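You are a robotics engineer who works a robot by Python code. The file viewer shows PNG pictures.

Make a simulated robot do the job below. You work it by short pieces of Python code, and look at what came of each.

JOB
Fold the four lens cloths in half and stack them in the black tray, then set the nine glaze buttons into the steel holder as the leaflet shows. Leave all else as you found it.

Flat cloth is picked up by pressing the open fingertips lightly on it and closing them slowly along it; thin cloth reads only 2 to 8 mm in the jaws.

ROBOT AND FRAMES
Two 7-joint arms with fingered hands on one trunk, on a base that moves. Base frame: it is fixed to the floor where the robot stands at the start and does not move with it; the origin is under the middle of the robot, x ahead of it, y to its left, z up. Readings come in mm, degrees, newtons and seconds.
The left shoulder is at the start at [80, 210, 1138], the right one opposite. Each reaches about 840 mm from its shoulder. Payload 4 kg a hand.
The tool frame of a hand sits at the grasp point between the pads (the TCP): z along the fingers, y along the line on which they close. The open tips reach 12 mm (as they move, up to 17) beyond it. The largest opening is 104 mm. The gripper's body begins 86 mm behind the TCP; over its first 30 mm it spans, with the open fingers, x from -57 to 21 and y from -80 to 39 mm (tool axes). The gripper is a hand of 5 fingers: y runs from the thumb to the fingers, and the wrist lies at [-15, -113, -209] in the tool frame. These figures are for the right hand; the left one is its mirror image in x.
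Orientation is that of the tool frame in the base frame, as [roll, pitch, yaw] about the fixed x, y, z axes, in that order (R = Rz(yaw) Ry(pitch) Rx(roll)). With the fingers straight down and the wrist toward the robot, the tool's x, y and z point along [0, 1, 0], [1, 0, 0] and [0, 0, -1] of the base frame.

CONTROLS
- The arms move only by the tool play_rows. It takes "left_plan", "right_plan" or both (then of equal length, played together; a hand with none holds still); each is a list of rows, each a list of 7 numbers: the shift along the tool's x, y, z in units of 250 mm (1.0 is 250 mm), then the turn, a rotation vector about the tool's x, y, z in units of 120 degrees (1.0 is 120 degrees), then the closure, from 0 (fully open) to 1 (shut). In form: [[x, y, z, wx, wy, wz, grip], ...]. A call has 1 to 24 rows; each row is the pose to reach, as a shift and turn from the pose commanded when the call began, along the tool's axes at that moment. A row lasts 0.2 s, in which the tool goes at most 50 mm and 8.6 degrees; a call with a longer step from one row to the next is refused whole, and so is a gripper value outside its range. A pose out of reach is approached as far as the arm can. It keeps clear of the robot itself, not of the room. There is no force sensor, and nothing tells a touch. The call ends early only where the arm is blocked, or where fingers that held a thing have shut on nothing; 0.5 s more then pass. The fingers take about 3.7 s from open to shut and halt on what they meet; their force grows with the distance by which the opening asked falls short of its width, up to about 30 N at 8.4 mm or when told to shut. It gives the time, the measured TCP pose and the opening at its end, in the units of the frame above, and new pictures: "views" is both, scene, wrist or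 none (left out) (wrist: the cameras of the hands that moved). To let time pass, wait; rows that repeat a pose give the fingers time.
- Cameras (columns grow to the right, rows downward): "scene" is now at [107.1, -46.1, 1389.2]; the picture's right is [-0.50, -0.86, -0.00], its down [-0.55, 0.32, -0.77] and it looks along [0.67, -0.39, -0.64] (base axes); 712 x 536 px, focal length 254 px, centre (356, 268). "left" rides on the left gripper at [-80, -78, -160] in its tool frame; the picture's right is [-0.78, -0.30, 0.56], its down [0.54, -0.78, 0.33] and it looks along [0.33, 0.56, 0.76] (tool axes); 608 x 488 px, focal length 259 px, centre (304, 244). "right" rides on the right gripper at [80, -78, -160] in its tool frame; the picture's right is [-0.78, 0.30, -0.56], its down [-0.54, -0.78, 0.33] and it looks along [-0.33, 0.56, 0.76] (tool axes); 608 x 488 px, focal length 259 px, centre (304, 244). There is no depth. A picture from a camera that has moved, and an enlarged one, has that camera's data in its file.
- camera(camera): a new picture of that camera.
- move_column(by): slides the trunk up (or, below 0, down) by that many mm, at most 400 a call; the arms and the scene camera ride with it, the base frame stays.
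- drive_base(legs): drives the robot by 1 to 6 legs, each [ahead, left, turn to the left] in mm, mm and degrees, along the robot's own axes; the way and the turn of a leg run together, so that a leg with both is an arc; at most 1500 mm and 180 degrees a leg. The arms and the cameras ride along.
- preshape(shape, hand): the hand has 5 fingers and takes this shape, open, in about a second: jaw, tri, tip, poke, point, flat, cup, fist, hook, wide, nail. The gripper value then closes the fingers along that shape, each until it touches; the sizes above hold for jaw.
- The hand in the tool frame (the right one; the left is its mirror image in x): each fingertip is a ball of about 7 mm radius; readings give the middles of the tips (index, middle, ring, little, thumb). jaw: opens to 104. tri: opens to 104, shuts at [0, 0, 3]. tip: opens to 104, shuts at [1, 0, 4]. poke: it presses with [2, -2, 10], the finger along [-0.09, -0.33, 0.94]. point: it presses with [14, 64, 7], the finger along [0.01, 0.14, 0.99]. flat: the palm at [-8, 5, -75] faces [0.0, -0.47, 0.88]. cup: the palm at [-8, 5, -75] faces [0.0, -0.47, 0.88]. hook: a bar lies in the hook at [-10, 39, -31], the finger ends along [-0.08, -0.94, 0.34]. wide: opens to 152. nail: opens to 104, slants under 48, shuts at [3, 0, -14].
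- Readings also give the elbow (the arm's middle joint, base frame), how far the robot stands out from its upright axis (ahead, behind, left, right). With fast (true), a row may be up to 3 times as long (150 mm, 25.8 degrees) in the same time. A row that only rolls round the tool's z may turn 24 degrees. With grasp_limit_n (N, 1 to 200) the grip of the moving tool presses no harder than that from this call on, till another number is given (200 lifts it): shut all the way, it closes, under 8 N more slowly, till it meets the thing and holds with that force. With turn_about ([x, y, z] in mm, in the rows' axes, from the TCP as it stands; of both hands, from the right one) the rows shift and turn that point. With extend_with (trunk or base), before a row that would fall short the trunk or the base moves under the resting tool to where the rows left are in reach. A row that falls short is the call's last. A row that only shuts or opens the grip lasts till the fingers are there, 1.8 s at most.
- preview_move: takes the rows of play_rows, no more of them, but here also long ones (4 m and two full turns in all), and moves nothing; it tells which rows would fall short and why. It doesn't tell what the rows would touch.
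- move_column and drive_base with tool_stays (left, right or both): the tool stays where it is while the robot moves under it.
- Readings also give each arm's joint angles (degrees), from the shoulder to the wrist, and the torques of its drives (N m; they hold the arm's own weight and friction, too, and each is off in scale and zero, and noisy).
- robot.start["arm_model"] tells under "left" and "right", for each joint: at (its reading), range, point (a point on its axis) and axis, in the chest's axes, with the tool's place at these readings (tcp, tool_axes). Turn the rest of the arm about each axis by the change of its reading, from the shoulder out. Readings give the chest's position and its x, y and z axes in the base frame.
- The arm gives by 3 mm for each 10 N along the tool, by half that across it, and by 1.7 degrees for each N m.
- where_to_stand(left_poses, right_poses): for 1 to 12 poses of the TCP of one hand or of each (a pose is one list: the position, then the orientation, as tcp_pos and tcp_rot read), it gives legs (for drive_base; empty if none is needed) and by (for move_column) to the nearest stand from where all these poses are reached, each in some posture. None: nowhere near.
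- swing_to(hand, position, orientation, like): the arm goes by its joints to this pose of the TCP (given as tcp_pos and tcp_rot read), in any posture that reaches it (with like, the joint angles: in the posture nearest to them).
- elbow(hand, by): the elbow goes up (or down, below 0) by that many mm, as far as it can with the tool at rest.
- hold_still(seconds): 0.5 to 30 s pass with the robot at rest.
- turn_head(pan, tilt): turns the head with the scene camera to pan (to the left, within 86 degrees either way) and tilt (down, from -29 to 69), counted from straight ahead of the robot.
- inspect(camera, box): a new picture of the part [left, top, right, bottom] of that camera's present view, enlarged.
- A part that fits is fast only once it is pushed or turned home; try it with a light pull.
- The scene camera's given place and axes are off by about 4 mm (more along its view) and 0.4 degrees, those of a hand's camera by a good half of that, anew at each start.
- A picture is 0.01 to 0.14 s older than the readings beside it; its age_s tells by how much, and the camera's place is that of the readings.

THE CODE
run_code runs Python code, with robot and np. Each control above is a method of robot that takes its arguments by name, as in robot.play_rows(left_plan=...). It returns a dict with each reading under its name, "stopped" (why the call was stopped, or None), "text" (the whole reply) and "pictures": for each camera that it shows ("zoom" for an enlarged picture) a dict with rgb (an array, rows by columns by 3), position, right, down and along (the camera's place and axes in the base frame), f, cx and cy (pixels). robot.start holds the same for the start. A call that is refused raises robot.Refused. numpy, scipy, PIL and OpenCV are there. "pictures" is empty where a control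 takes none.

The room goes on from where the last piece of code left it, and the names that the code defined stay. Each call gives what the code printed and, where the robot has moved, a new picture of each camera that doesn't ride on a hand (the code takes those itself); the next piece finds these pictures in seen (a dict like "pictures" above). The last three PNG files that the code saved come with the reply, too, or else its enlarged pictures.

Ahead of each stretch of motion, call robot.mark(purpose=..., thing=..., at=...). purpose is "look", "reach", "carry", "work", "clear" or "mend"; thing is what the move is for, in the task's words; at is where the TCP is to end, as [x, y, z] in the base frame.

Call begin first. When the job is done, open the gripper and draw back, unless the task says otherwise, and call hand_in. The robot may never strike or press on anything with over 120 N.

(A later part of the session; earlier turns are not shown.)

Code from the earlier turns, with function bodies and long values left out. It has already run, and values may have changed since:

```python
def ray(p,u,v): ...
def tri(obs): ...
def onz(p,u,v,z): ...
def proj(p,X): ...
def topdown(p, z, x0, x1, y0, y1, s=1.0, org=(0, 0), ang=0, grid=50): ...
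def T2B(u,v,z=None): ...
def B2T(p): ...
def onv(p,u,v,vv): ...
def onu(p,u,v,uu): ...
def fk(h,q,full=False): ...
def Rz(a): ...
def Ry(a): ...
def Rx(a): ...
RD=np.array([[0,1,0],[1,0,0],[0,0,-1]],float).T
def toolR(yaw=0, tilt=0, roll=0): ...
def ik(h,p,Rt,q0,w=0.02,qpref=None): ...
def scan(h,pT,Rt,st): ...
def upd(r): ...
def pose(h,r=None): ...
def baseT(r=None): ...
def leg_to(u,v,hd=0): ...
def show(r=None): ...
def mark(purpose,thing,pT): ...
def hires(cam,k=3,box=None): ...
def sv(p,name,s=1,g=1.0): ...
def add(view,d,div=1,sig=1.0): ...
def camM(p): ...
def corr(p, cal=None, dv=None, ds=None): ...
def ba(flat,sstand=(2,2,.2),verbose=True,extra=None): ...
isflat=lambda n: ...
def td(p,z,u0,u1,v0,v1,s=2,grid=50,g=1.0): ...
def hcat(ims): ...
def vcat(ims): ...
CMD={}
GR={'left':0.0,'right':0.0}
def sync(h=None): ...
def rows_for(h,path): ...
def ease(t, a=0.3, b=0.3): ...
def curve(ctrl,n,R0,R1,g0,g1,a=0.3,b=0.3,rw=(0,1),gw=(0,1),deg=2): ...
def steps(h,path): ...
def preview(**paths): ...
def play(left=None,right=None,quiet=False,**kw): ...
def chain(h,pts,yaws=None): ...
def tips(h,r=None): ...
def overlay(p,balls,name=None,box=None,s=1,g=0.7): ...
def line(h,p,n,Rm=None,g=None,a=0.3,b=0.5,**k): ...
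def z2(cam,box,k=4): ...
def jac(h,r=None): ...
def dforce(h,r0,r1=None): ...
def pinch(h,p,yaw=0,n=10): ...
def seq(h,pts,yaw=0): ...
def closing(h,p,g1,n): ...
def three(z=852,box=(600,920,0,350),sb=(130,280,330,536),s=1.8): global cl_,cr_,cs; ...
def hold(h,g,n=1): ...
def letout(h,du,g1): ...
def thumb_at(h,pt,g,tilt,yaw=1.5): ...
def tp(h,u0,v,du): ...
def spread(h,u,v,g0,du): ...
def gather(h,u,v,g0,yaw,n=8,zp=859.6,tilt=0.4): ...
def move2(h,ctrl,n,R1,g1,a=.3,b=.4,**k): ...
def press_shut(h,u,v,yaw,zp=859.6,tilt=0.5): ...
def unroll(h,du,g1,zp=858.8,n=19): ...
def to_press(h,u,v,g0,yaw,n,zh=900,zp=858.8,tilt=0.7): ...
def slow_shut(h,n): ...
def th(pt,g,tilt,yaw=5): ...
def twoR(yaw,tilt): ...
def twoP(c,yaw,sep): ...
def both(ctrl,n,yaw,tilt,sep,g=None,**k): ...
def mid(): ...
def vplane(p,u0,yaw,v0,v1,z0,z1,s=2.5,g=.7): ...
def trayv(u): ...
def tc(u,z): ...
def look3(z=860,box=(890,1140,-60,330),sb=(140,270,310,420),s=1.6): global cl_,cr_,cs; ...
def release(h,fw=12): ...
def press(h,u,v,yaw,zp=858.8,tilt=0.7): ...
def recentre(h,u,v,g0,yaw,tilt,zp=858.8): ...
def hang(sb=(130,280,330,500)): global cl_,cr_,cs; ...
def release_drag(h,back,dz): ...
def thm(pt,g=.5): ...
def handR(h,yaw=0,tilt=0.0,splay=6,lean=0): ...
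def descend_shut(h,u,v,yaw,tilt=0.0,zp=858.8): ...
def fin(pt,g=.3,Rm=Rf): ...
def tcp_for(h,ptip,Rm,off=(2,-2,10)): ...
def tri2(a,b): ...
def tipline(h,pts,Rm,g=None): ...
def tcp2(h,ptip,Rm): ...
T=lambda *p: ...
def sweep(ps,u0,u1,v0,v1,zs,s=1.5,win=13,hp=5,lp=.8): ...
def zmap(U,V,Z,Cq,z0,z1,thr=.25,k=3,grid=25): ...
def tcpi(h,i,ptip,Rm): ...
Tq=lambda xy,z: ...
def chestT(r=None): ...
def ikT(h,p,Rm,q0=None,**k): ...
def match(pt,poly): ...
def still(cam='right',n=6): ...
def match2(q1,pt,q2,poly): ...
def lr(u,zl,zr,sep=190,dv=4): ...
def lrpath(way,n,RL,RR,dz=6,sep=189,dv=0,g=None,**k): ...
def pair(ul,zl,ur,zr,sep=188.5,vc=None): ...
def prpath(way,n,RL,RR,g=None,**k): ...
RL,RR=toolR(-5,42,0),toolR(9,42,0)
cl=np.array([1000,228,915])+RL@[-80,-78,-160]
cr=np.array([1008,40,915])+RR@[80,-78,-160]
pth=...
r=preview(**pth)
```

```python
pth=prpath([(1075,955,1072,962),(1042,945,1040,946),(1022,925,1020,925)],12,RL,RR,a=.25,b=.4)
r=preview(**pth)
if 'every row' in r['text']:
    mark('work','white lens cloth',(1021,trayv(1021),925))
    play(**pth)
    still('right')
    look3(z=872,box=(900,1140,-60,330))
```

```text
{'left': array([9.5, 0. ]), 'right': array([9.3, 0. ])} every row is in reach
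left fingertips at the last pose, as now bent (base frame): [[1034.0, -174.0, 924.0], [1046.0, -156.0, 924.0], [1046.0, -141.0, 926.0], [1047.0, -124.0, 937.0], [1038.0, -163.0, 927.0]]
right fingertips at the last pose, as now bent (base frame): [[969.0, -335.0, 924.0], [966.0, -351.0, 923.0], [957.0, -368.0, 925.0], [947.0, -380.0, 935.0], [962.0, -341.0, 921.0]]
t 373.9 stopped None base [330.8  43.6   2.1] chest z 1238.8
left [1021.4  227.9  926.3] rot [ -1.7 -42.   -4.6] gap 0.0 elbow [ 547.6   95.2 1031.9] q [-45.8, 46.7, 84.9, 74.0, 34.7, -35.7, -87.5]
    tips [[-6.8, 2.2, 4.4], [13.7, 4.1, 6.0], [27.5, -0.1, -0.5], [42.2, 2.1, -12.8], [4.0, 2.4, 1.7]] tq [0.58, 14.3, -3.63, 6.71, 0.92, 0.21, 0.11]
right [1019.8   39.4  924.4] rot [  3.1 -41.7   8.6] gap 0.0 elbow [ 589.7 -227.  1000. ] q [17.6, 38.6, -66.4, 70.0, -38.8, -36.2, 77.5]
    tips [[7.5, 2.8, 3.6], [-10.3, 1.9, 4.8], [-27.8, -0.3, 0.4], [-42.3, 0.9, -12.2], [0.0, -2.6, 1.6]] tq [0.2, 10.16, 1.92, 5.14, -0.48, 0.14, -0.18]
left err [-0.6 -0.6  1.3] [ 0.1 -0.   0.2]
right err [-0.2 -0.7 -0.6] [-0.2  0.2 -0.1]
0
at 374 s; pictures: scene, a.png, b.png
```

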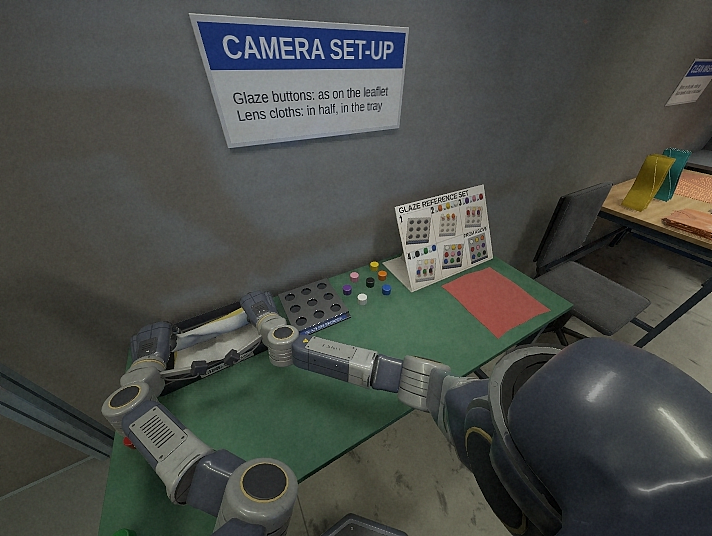

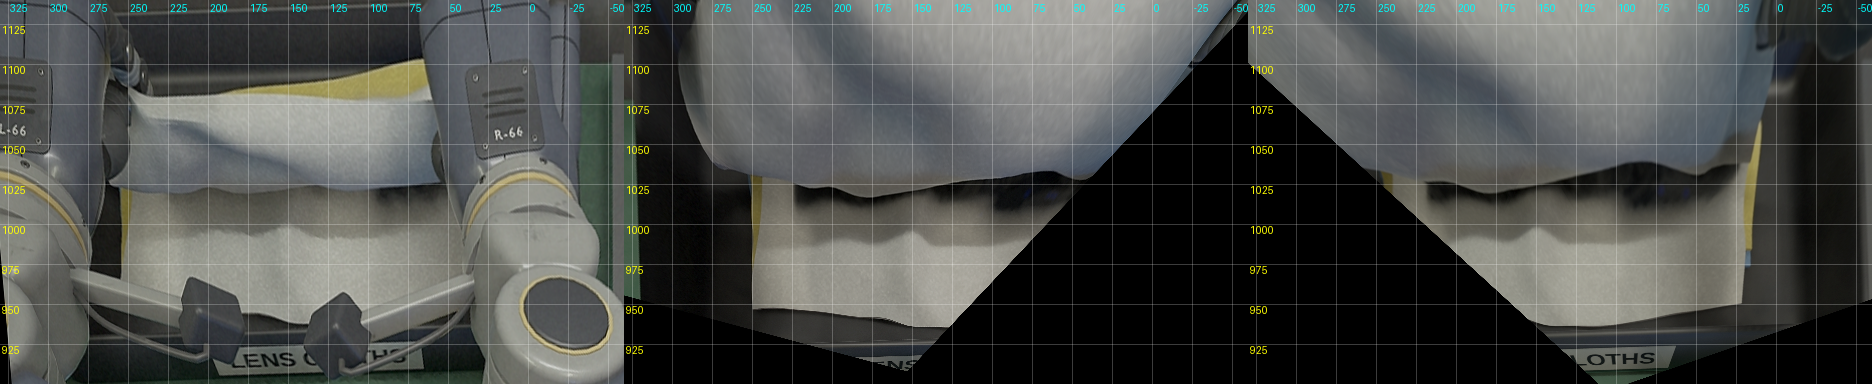

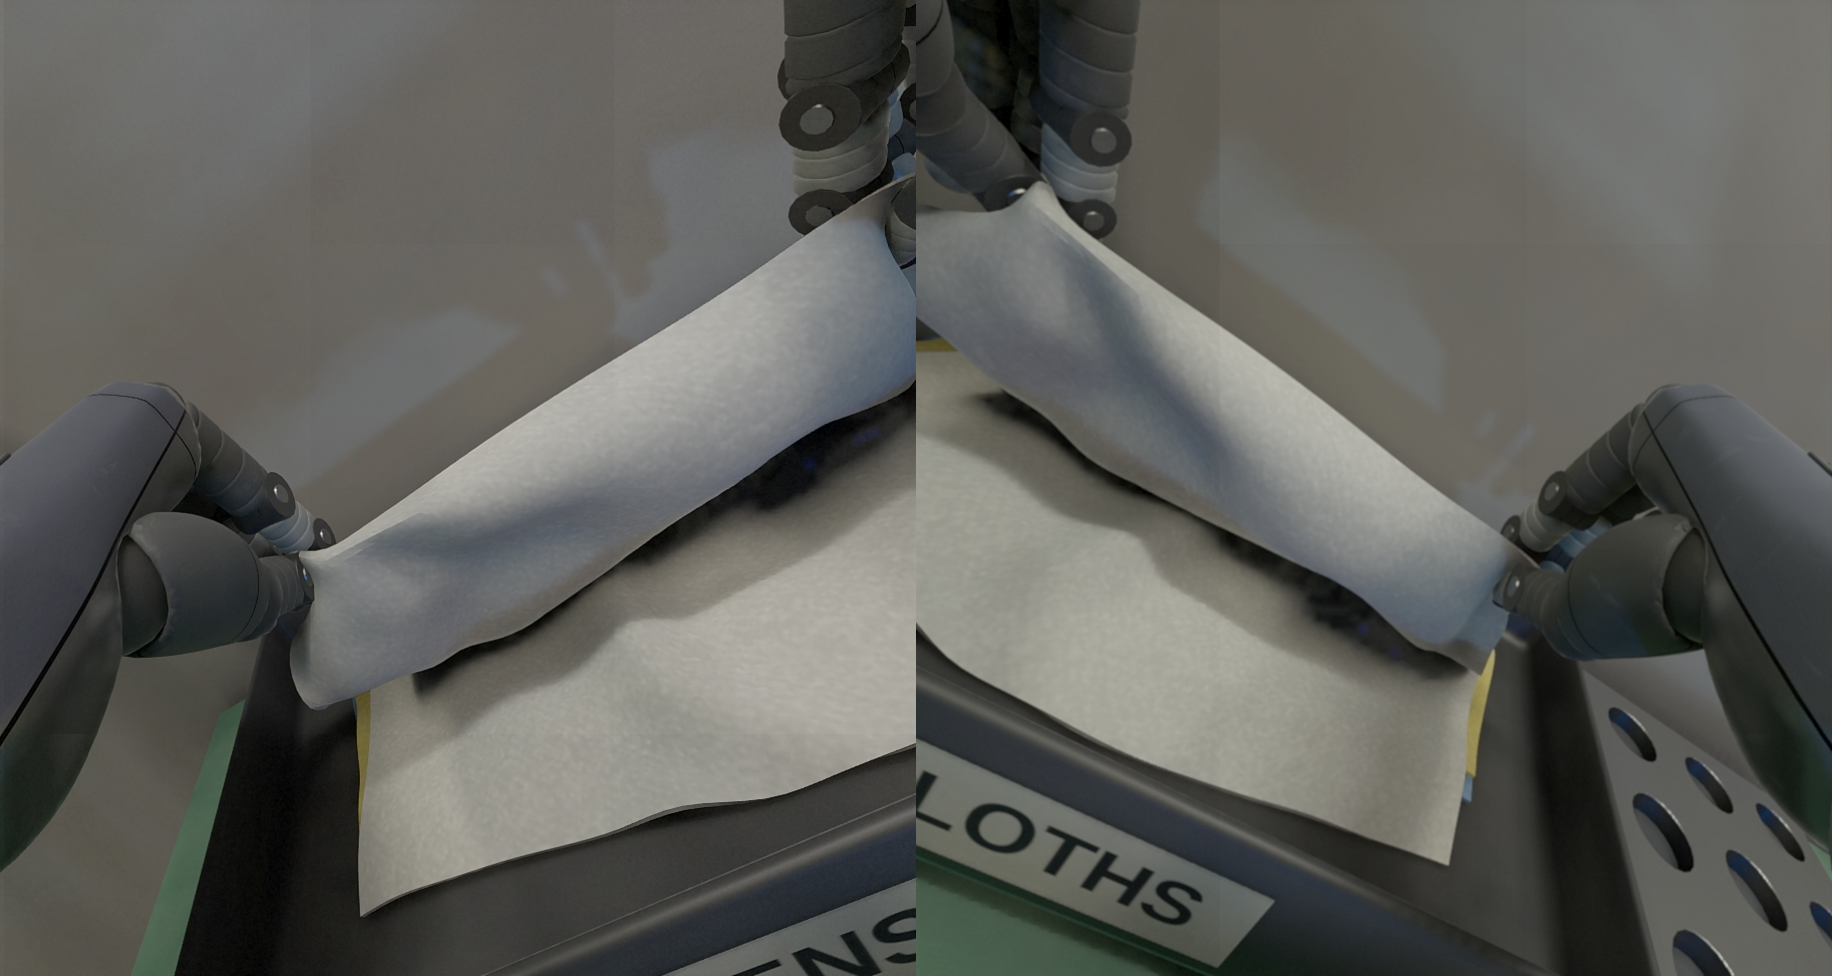

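```python
pth=prpath([(1011,923,1010,923),(1000,917,1000,917)],5,toolR(-5,44,0),toolR(9,44,0),a=.3,b=.4)
r=preview(**pth)
if 'every row' in r['text']:
    mark('work','white lens cloth',(1000,trayv(1000),917))
    play(**pth)
    still('right')
    look3(z=872,box=(900,1140,-60,330))
```

```text
{'left': array([6.1, 0.5]), 'right': array([5.6, 0.5])} every row is in reach
left fingertips at the last pose, as now bent (base frame): [[1014.0, -166.0, 916.0], [1026.0, -149.0, 916.0], [1025.0, -134.0, 918.0], [1026.0, -116.0, 928.0], [1017.0, -156.0, 919.0]]
right fingertips at the last pose, as now bent (base frame): [[951.0, -328.0, 916.0], [947.0, -345.0, 915.0], [938.0, -361.0, 917.0], [927.0, -373.0, 926.0], [943.0, -334.0, 913.0]]
t 375.1 stopped None base [330.8  43.6   2.1] chest z 1238.9
left [999.5 227.9 918.5] rot [ -2.  -44.1  -4.7] gap 0.0 elbow [ 523.8   95.4 1017. ] q [-50.4, 42.3, 87.5, 77.3, 42.9, -35.9, -90.9]
    tips [[-6.8, 2.2, 4.4], [13.7, 4.1, 6.0], [27.5, -0.1, -0.5], [42.2, 2.1, -12.8], [4.0, 2.4, 1.7]] tq [0.63, 12.83, -3.53, 7.15, 1.03, 0.18, 0.07]
right [1000.4   38.9  917.1] rot [  3.1 -43.7   8.5] gap 0.0 elbow [ 566.9 -226.4  985. ] q [19.7, 33.8, -66.9, 72.8, -46.6, -35.8, 80.7]
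    tips [[7.5, 2.8, 3.6], [-10.3, 1.9, 4.8], [-27.8, -0.3, 0.4], [-42.3, 0.9, -12.2], [0.0, -2.6, 1.6]] tq [0.07, 8.67, 1.92, 5.3, -0.61, 0.13, -0.11]
left err [-0.5  0.2  1.5] [-0.1 -0.1  0. ]
right err [ 0.4 -0.3  0.1] [-0.3  0.2 -0.2]
17213 15960 23817 0
at 376 s; pictures: scene, a.png, b.png
```

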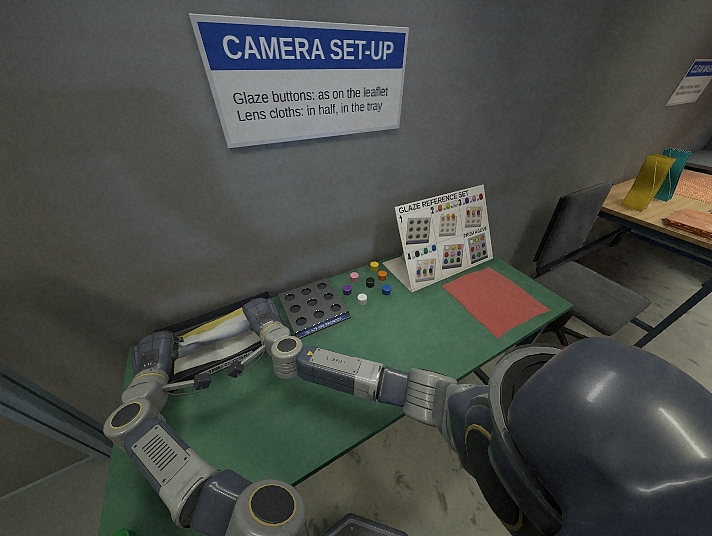

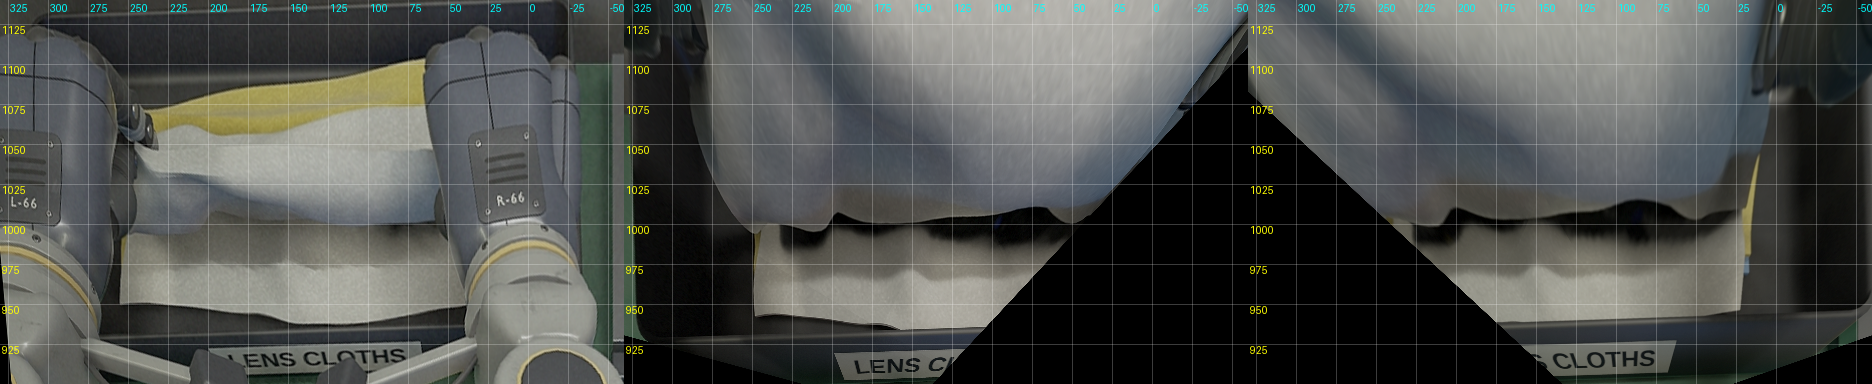

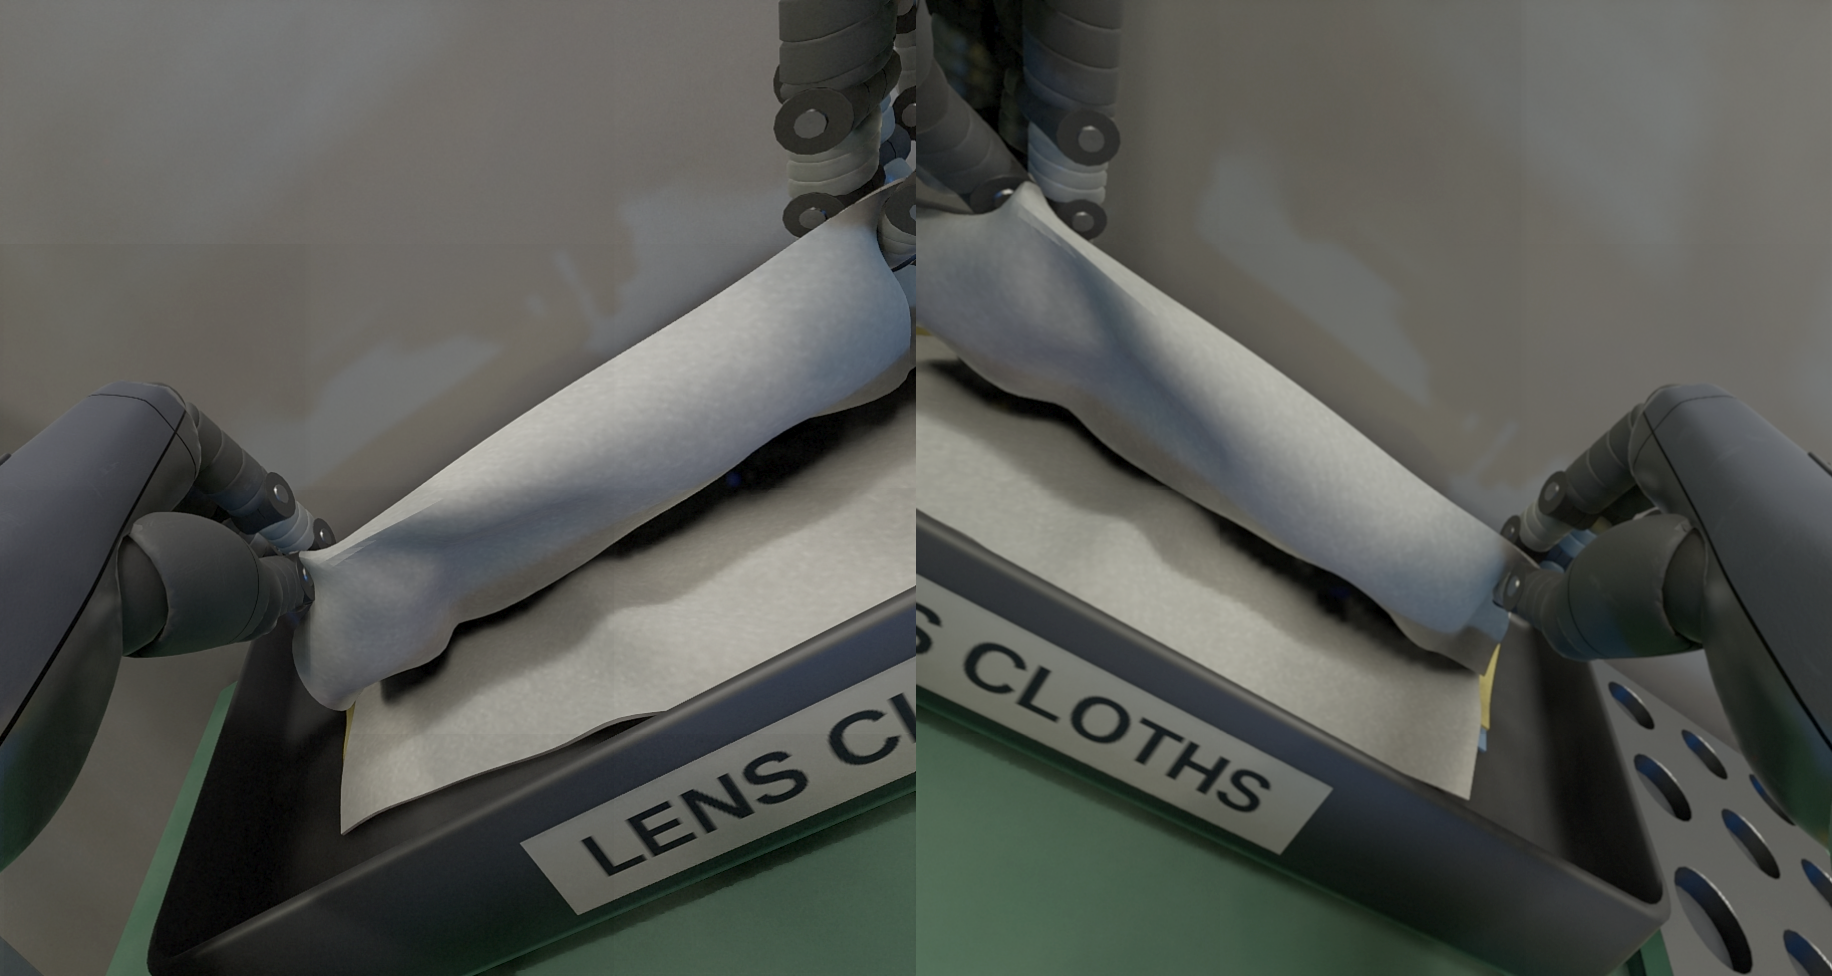

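```python
from scipy.spatial.transform import Slerp
seq=[(997,914,43,1),(992,909,40.5,1),(987,904.5,37,.93),(982,902,34,.87),(976,902,31,.82),(969,903.5,28,.78),(963,907,25,.75),(958,914,22,.73),(955,925,19,.72),(953,939,16,.72),(952,952,13,.72),(952,961,11,.72),(952,965,10,.72)]
pth={'left':[],'right':[]}
for i,(u,z,t,g) in enumerate(seq):
    sp=188.5+(0 if i<3 else min(i-2,6)*3.0)
    a,b=pair(u,z,u+1+min(i,4),z,sep=sp)
    pth['left'].append((a,toolR(-5,t,0),g));pth['right'].append((b,toolR(9,t,0),g))
r=preview(**pth)
if 'every row' in r['text']:
    mark('clear','white lens cloth',(954,trayv(954),965))
    play(**pth)
    still('right')
    look3(z=872,box=(900,1140,-60,330))
```

```text
{'left': array([14.1,  3.5]), 'right': array([14.1,  3.5])} every row is in reach
left fingertips at the last pose, as now bent (base frame): [[970.0, -141.0, 962.0], [982.0, -123.0, 960.0], [983.0, -110.0, 966.0], [990.0, -95.0, 979.0], [976.0, -132.0, 965.0]]
right fingertips at the last pose, as now bent (base frame): [[905.0, -322.0, 962.0], [901.0, -338.0, 961.0], [894.0, -355.0, 965.0], [890.0, -369.0, 977.0], [898.0, -327.0, 963.0]]
t 379.1 stopped None base [330.8  43.6   2.1] chest z 1238.1
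left [951.  235.  966.2] rot [ -0.5 -10.   -5.2] gap 27.4 elbow [ 592.1   48.3 1134. ] q [-46.3, 69.8, 86.3, 87.5, -32.1, -62.2, -56.2]
    tips [[-5.8, 20.4, 4.3], [11.0, 21.9, 4.1], [28.3, 21.8, -0.3], [42.4, 23.8, -12.2], [-0.2, -21.7, 3.0]] tq [0.6, 16.58, -4.83, 2.9, 0.85, 0.55, 0.09]
right [957.3  28.5 965.4] rot [  0.8 -10.1   8.7] gap 28.9 elbow [ 645.1 -241.6 1056. ] q [17.6, 54.3, -63.3, 82.0, 17.1, -71.0, 43.8]
    tips [[5.4, 20.5, 4.2], [-11.1, 20.7, 4.2], [-28.3, 21.4, -0.5], [-43.5, 24.0, -12.4], [-0.5, -21.6, 3.4]] tq [-0.3, 11.13, 3.1, 3.96, -0.49, 0.64, -0.14]
left err [-1.   0.3  1.2] [ 0.   0.  -0.2]
right err [0.3 0.2 0.4] [ 0.  -0.1 -0.3]
0
at 379 s; pictures: scene, a.png, b.png
```

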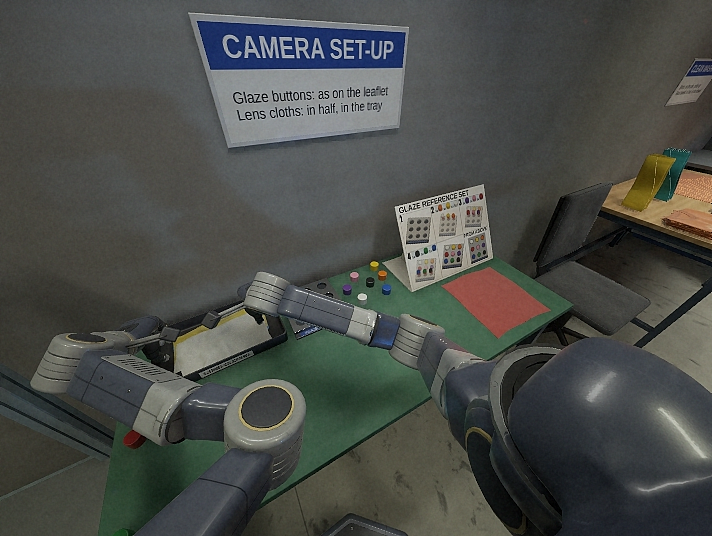

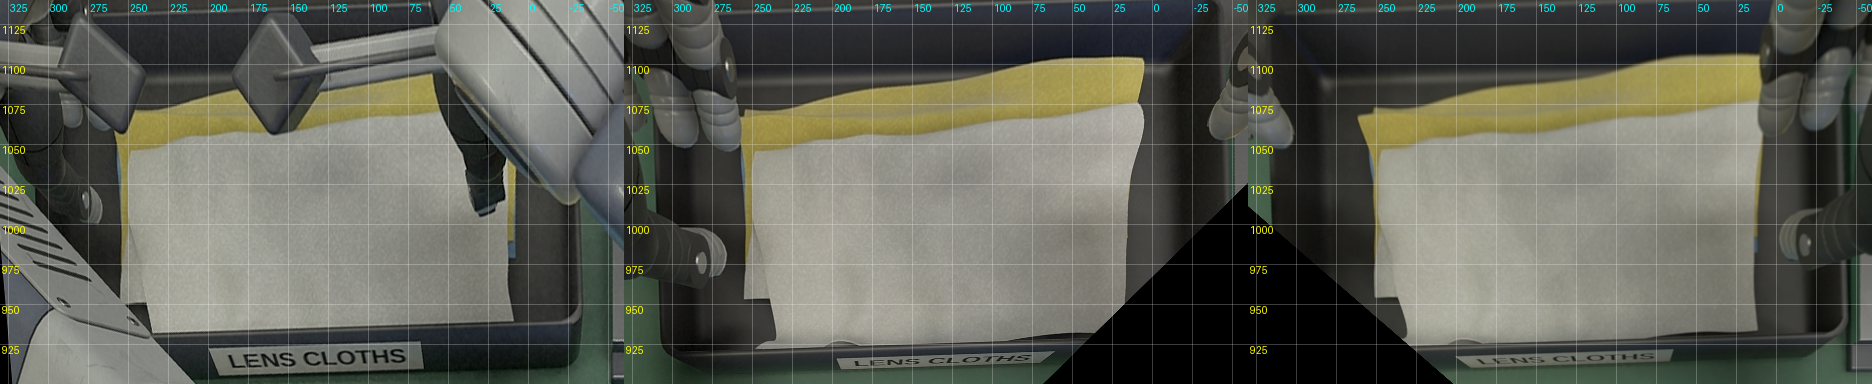

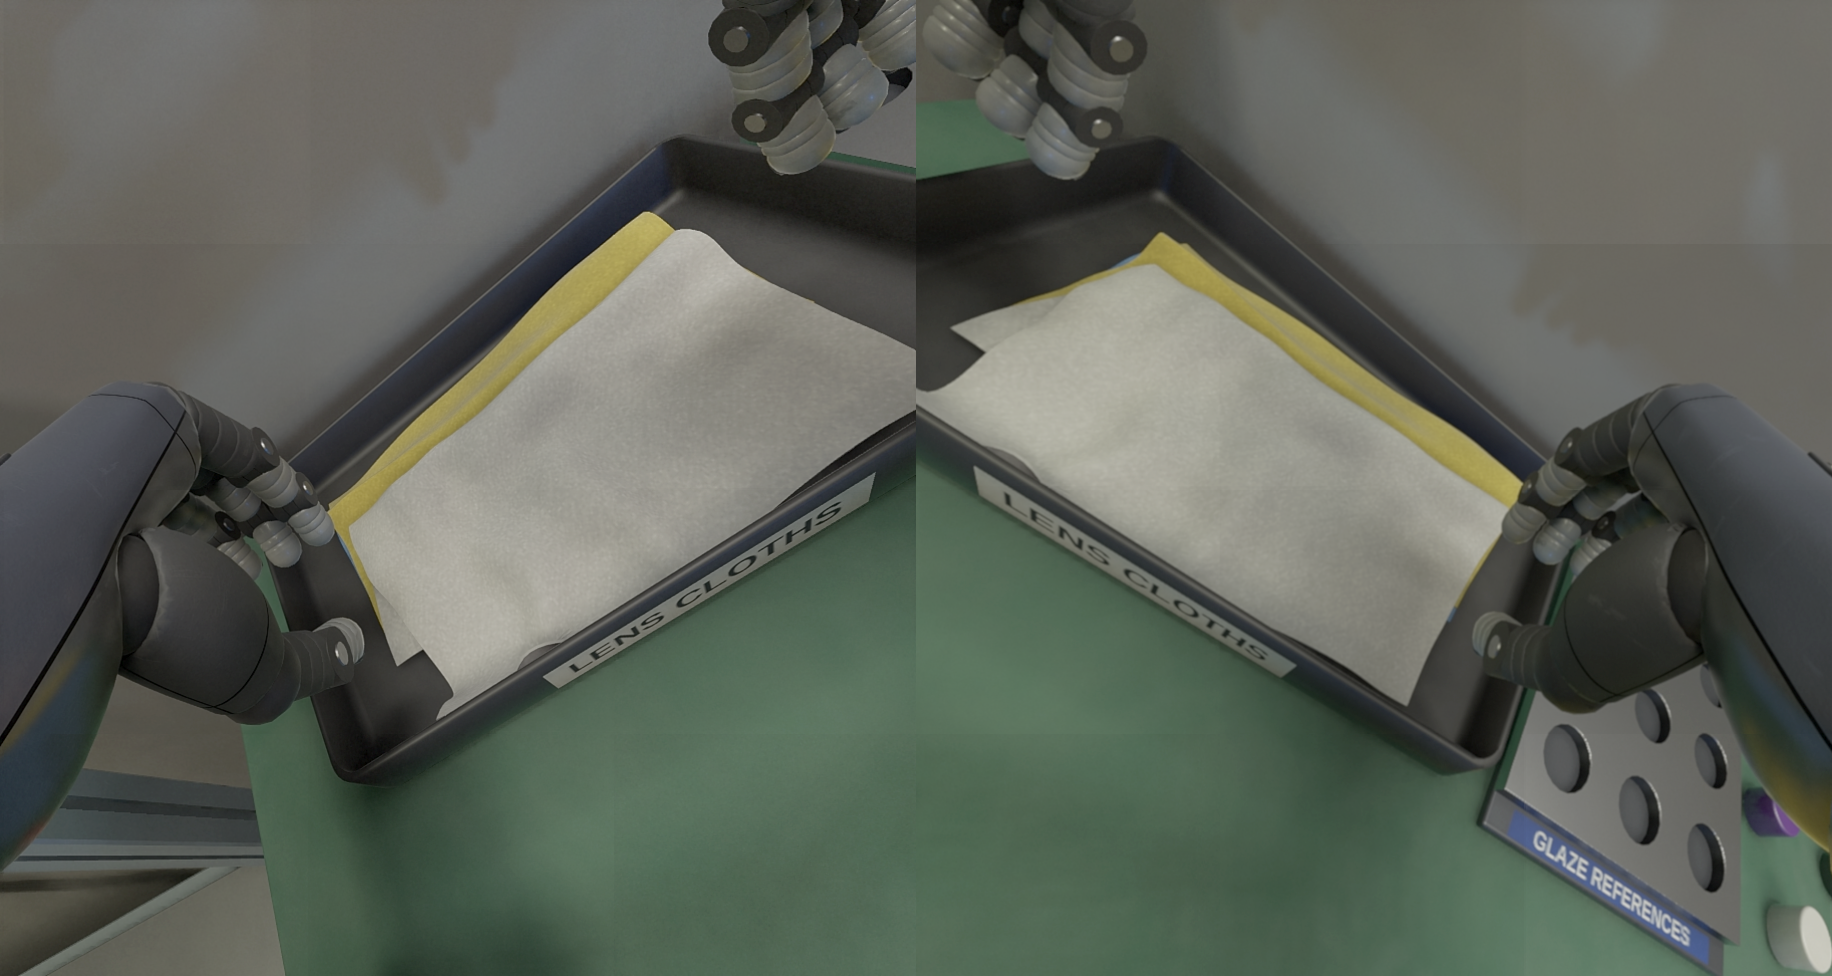

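```python
cl6=hires('left',5,(280,230,480,400));cr6=hires('right',5,(0,90,200,260))
hcat([overlay(cl6,[]),overlay(cr6,[])]).save('b.png')
cs=hires('scene',6,(150,295,300,395));sv(cs,'a.png',g=.7)
for a,b in [((397,665),(952,328)),((423,649),(986,352)),((349,525),(1157,265)),((516,670),(978,447)),((561,642),(1035,474))]:
    print(tri2(a,b))
```

```text
(array([962. , 261.1, 856.2]), [0.4, 0.4])
(array([958.1, 241.7, 864.2]), [0.5, 0.5])
(array([1052.4,  249.8,  865.8]), [0.1, 0.1])
(array([923.2, 205.3, 873.4]), [0.1, 0.1])
(array([921.1, 182.2, 884.6]), [1.1, 1.1])
at 379 s; pictures: b.png, a.png
```

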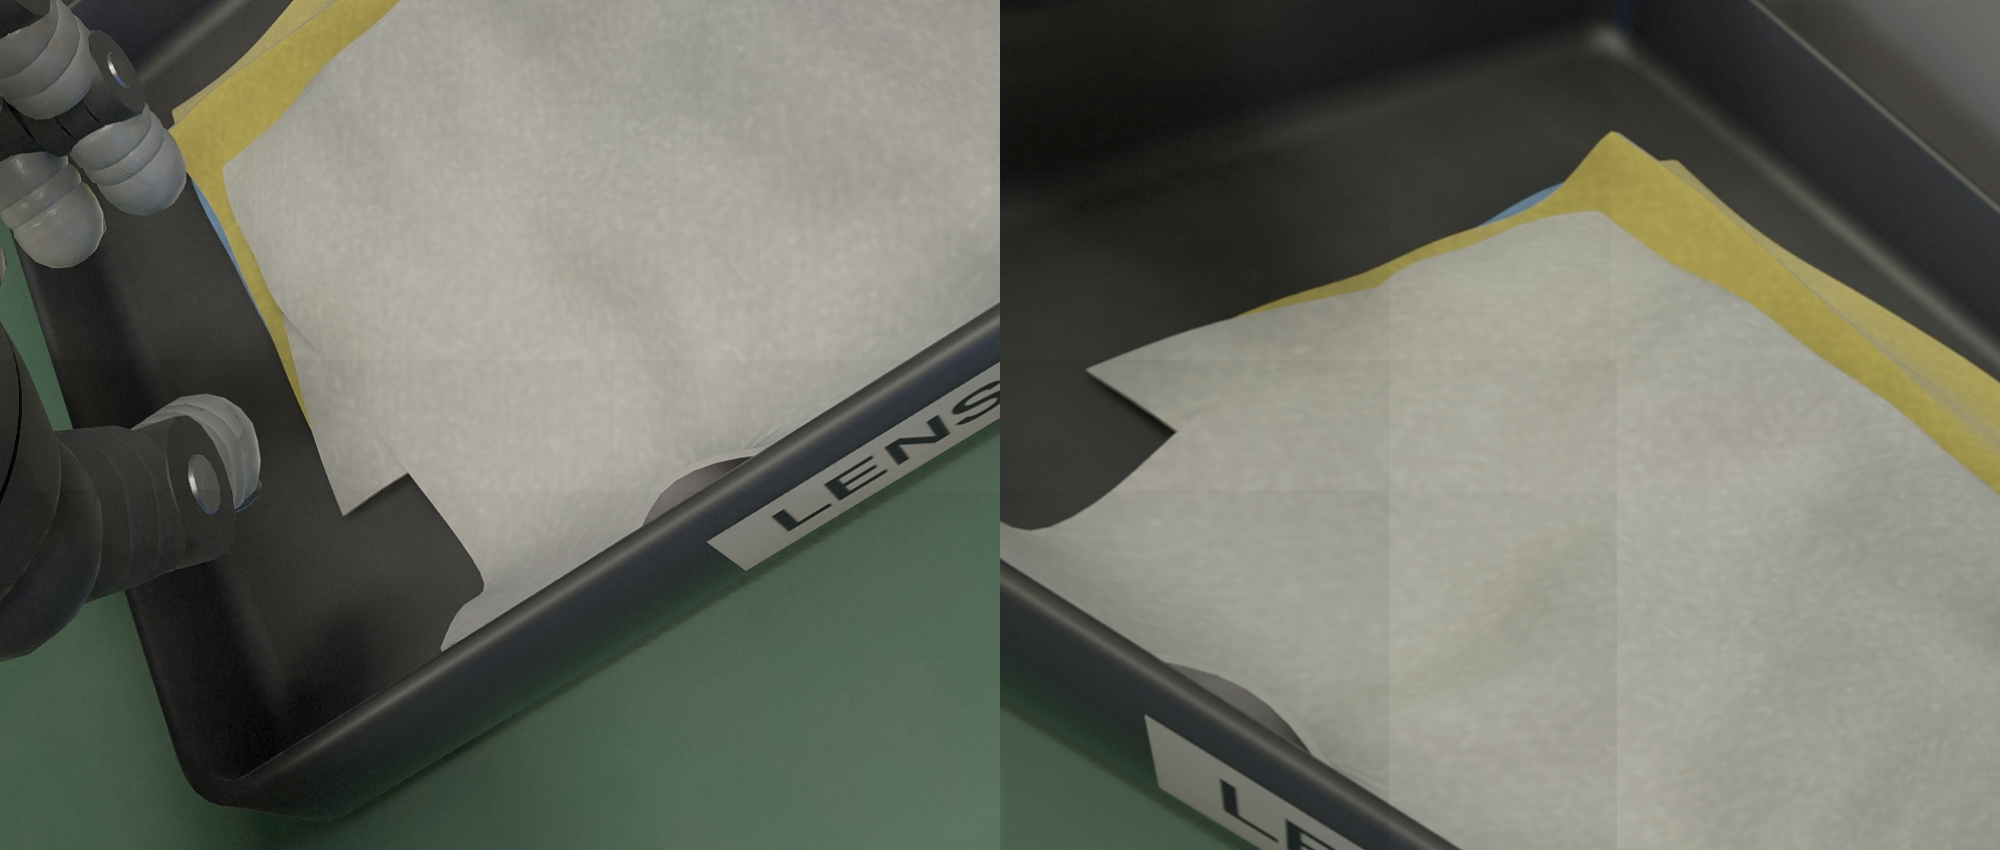

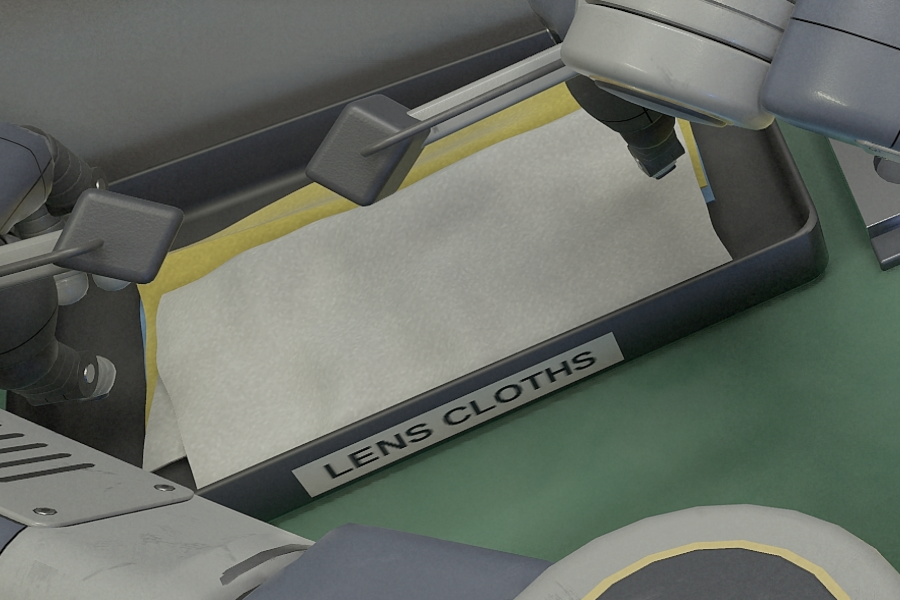

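```python
q=corr(cl6);print(q['position'])
for x,y in [(408,474),(450,530),(485,588),(470,600),(452,620),(441,650),(643,526),(680,472),(750,455)]:
    o=np.array(q['position']);pts=[onz(q,x,y,z) for z in (858,868,878,888)]
    print((x,y),[np.round(p[:2],0).tolist() for p in pts])
cr7=hires('right',5,(170,230,370,400));cl7=hires('left',5,(458,100,608,270))
hcat([overlay(cl7,[]),overlay(cr7,[])]).save('c.png')
```

```text
[ 841.3  165.9 1108.4]
(408, 474) [[960.0, 244.0], [955.0, 241.0], [951.0, 237.0], [946.0, 234.0]]
(450, 530) [[946.0, 241.0], [942.0, 238.0], [937.0, 235.0], [933.0, 232.0]]
(485, 588) [[933.0, 240.0], [929.0, 237.0], [926.0, 234.0], [922.0, 231.0]]
(470, 600) [[932.0, 243.0], [929.0, 240.0], [925.0, 237.0], [921.0, 234.0]]
(452, 620) [[931.0, 248.0], [927.0, 245.0], [924.0, 242.0], [920.0, 239.0]]
(441, 650) [[927.0, 253.0], [924.0, 249.0], [920.0, 246.0], [917.0, 243.0]]
(643, 526) [[928.0, 207.0], [925.0, 206.0], [921.0, 204.0], [918.0, 202.0]]
(680, 472) [[933.0, 197.0], [929.0, 195.0], [926.0, 194.0], [922.0, 193.0]]
(750, 455) [[930.0, 185.0], [926.0, 184.0], [923.0, 183.0], [919.0, 182.0]]
at 379 s; pictures: c.png
```

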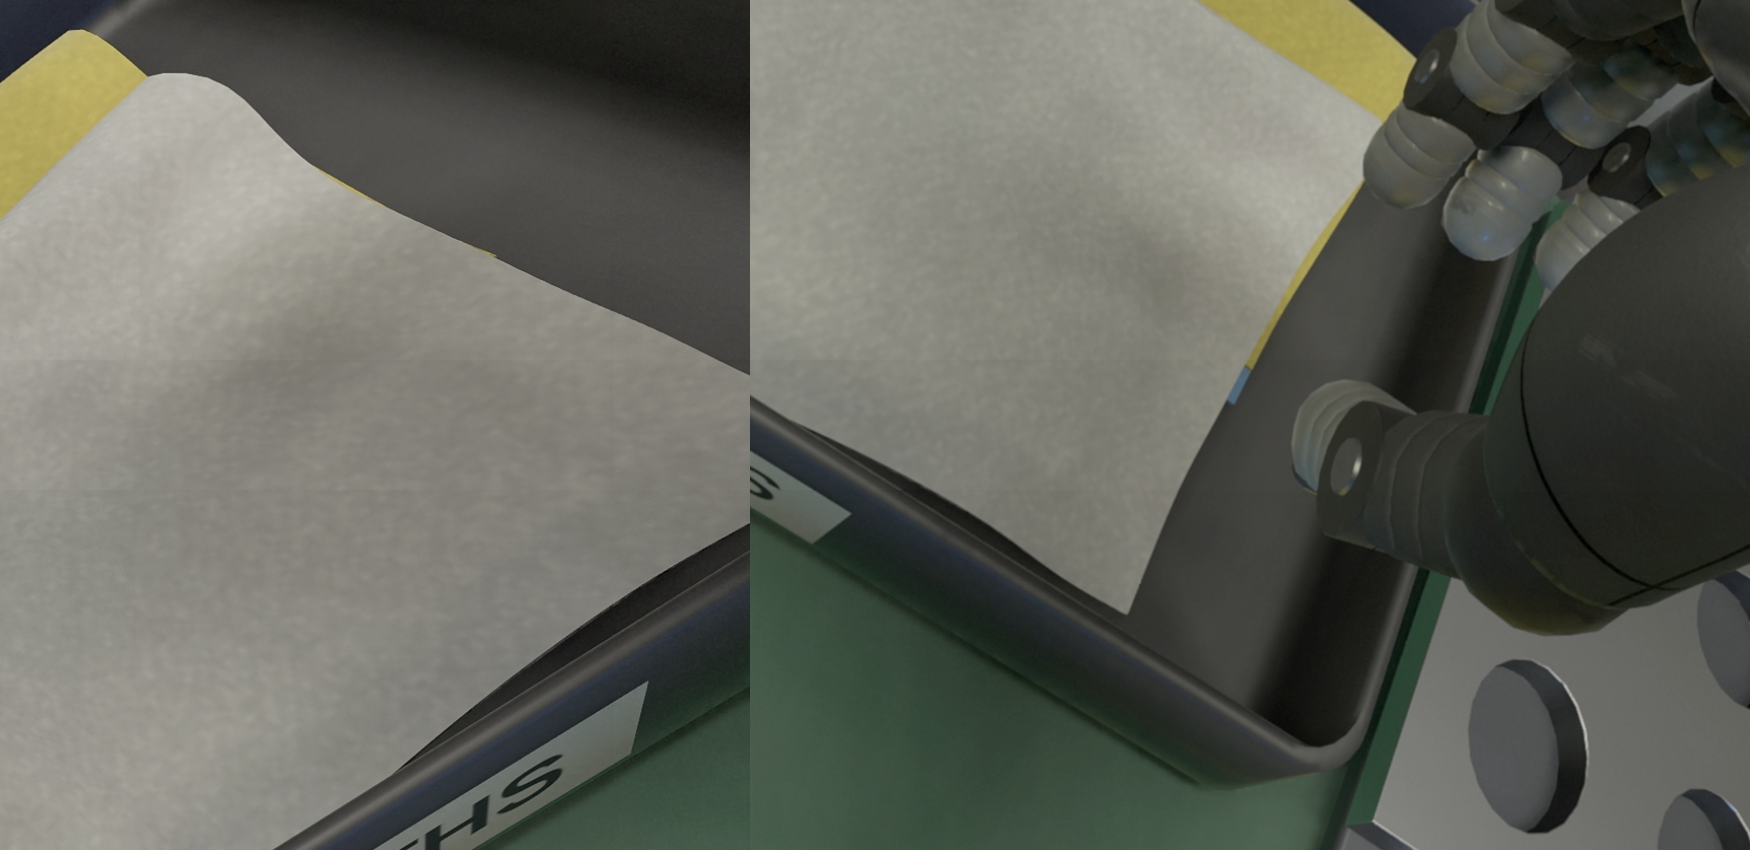

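```python
def latR(yaw,lean,tau):
    # fingers on the right of the thumb for yaw=-90; lean>0: fingers point away from the robot; tau>0: thumb lower
    return Rz(2.4)@Ry(-lean)@Rz(yaw)@Ry(-tau)@RD
for yaw,lean in [(-90,10),(-80,10),(-75,8)]:
    Rm=latR(yaw,lean,5)
    for p,R2 in [((944,195,864),Rm),((1020,186,886),latR(yaw,25,5))]:
        o=ikT('left',p,R2);print(yaw,lean,p,o[0],round(o[1],1),o[2][3],o[2][5])
Rm=latR(-80,10,5);print(Rm)
pth=curve([CMD['left'][0],(952,215,950),(946,197,905)],16,CMD['left'][1],Rm,GR['left'],.66,.25,.35)
r=preview(left=pth)
```

```text
-90 10 (944, 195, 864) [ -16.8   65.9   79.3   42.   -24.7  -91.3 -122.6] 0.0 [ 664.5  172.6 1111.6] [ 918.7  325.4 1062.1]
-90 10 (1020, 186, 886) [ -13.    69.4   79.7   32.2  -21.5  -77.4 -129.9] 0.0 [ 676.9  188.5 1128.7] [ 944.1  314.2 1072.2]
-80 10 (944, 195, 864) [ -21.2   63.6   80.8   50.4  -19.9  -89.  -117.4] 0.0 [ 652.2  154.4 1101.6] [ 896.   325.  1058.1]
-80 10 (1020, 186, 886) [ -17.5   66.7   80.6   40.7  -15.   -75.6 -125.8] 0.0 [ 665.3  169.  1116.1] [ 923.3  313.9 1062.5]
-75 8 (944, 195, 864) [ -22.3   63.5   81.6   52.1  -19.8  -87.6 -112.9] 0.0 [ 650.   149.8 1101.2] [ 891.5  323.6 1057.9]
-75 8 (1020, 186, 886) [ -19.6   65.4   81.1   44.4  -11.9  -74.3 -123.5] 0.0 [ 659.  160. 1110.] [ 912.9  312.3 1057.7]
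[[ 1.   0.2  0.2]
 [ 0.2 -1.  -0.1]
 [ 0.2  0.1 -1. ]]
{'left': array([5.6, 5.4])} every row is in reach
left fingertips at the last pose, as now bent (base frame): [[943.0, -187.0, 903.0], [959.0, -190.0, 906.0], [975.0, -193.0, 913.0], [987.0, -195.0, 928.0], [956.0, -146.0, 900.0]]
at 379 s; pictures: scene
```

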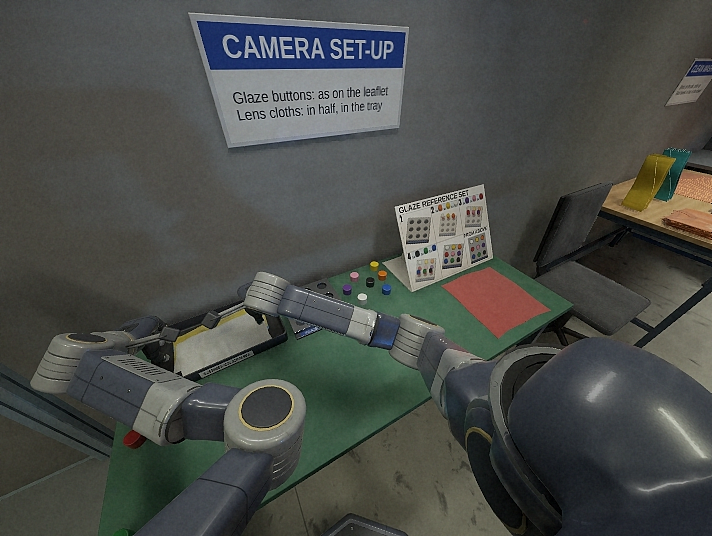

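```python
Rm=latR(-84,10,5)
pth=curve([CMD['left'][0],(952,212,945),(947,195,897)],15,CMD['left'][1],Rm,GR['left'],.64,.25,.35,rw=(0,.9))
r=preview(left=pth)
if 'every row' in r['text']:
    mark('mend','white lens cloth',(947,195,897))
    play(left=pth)
    tp=tips('left');print(np.array(tp))
    cl_=hires('left',3,(200,130,560,420));cr_=hires('right',4,(0,60,250,280))
    pred=[(np.array(t)+[-1,0,-32.5],7) for t in tp]
    hcat([overlay(cl_,pred),overlay(cr_,pred)]).save('b.png')
```

```text
{'left': array([6.6, 6.8])} every row is in reach
left fingertips at the last pose, as now bent (base frame): [[941.0, -188.0, 895.0], [957.0, -193.0, 898.0], [973.0, -196.0, 905.0], [985.0, -200.0, 919.0], [958.0, -148.0, 892.0]]
t 382.5 stopped None base [330.8  43.6   2.1] chest z 1239.0
left [946.9 195.6 898. ] rot [  3.8 -11.9 -81.8] gap 34.8 elbow [ 652.4  161.7 1100. ] q [-19.4, 63.7, 70.6, 50.8, -14.6, -95.4, -114.3]
    tips [[-5.7, 25.6, 3.6], [10.0, 24.8, 4.8], [28.5, 25.8, 0.1], [43.1, 27.5, -11.9], [0.7, -26.5, 3.1]] tq [-0.1, 18.9, -2.26, 4.61, 1.3, -0.21, 0.07]
right [957.6  28.6 965.3] rot [  0.8 -10.2   8.7] gap 28.9 elbow [ 645.1 -241.6 1056. ] q [17.6, 54.2, -63.3, 82.1, 16.9, -70.9, 43.9]
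    tips [[5.4, 20.5, 4.2], [-11.1, 20.7, 4.2], [-28.3, 21.4, -0.5], [-43.5, 24.0, -12.4], [-0.5, -21.6, 3.4]] tq [0.03, 10.43, 2.48, 4.13, -0.5, 0.68, -0.16]
left err [-0.1  0.6  1. ] [ 0.   0.2 -0.1]
[[945.3 169.2 896.1]
 [960.7 172.2 897.6]
 [978.  174.2 905.4]
 [990.2 175.6 919.8]
 [944.8 221.6 892.4]]
at 382 s; pictures: scene
```

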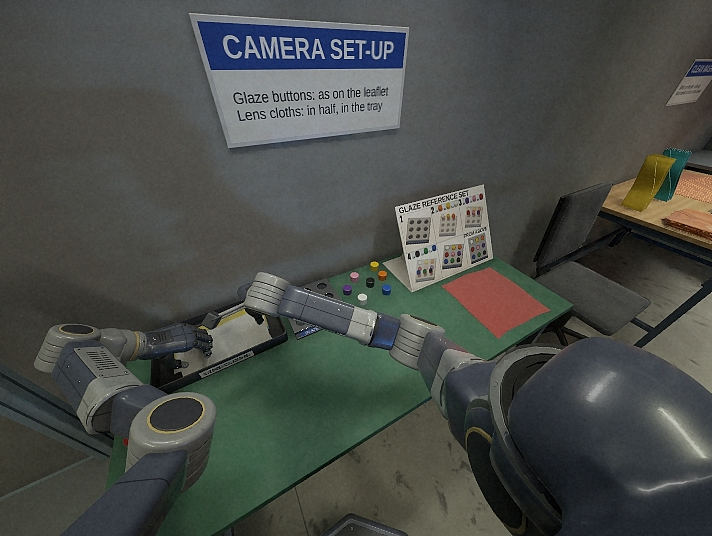

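```python
hcat([overlay(cl_,pred),overlay(cr_,pred)]).save('b2.png')
```

```text
at 382 s; pictures: none, as the robot has not moved
```

```python
import os;print(os.getcwd(),[ (f,os.path.getsize(f)) for f in os.listdir('.') if f.endswith('png')][:20])
I=hcat([overlay(cl_,pred),overlay(cr_,pred)]);print(I.size)
I.resize((I.width*9//10,I.height*9//10)).save('c.png')
```

```text
/workdir/runs/start0 [('zoom1.png', 1311128), ('a.png', 670911), ('c.png', 1327951), ('s.png', 765224), ('top2.png', 404147), ('z0.png', 593930), ('z1.png', 540566), ('top1.png', 1040124), ('b2.png', 1815415), ('left.png', 1102623), ('z2.png', 561549), ('zoom2.png', 589028), ('b.png', 1815415), ('right.png', 742557)]
(2080, 880)
at 382 s; pictures: c.png
```

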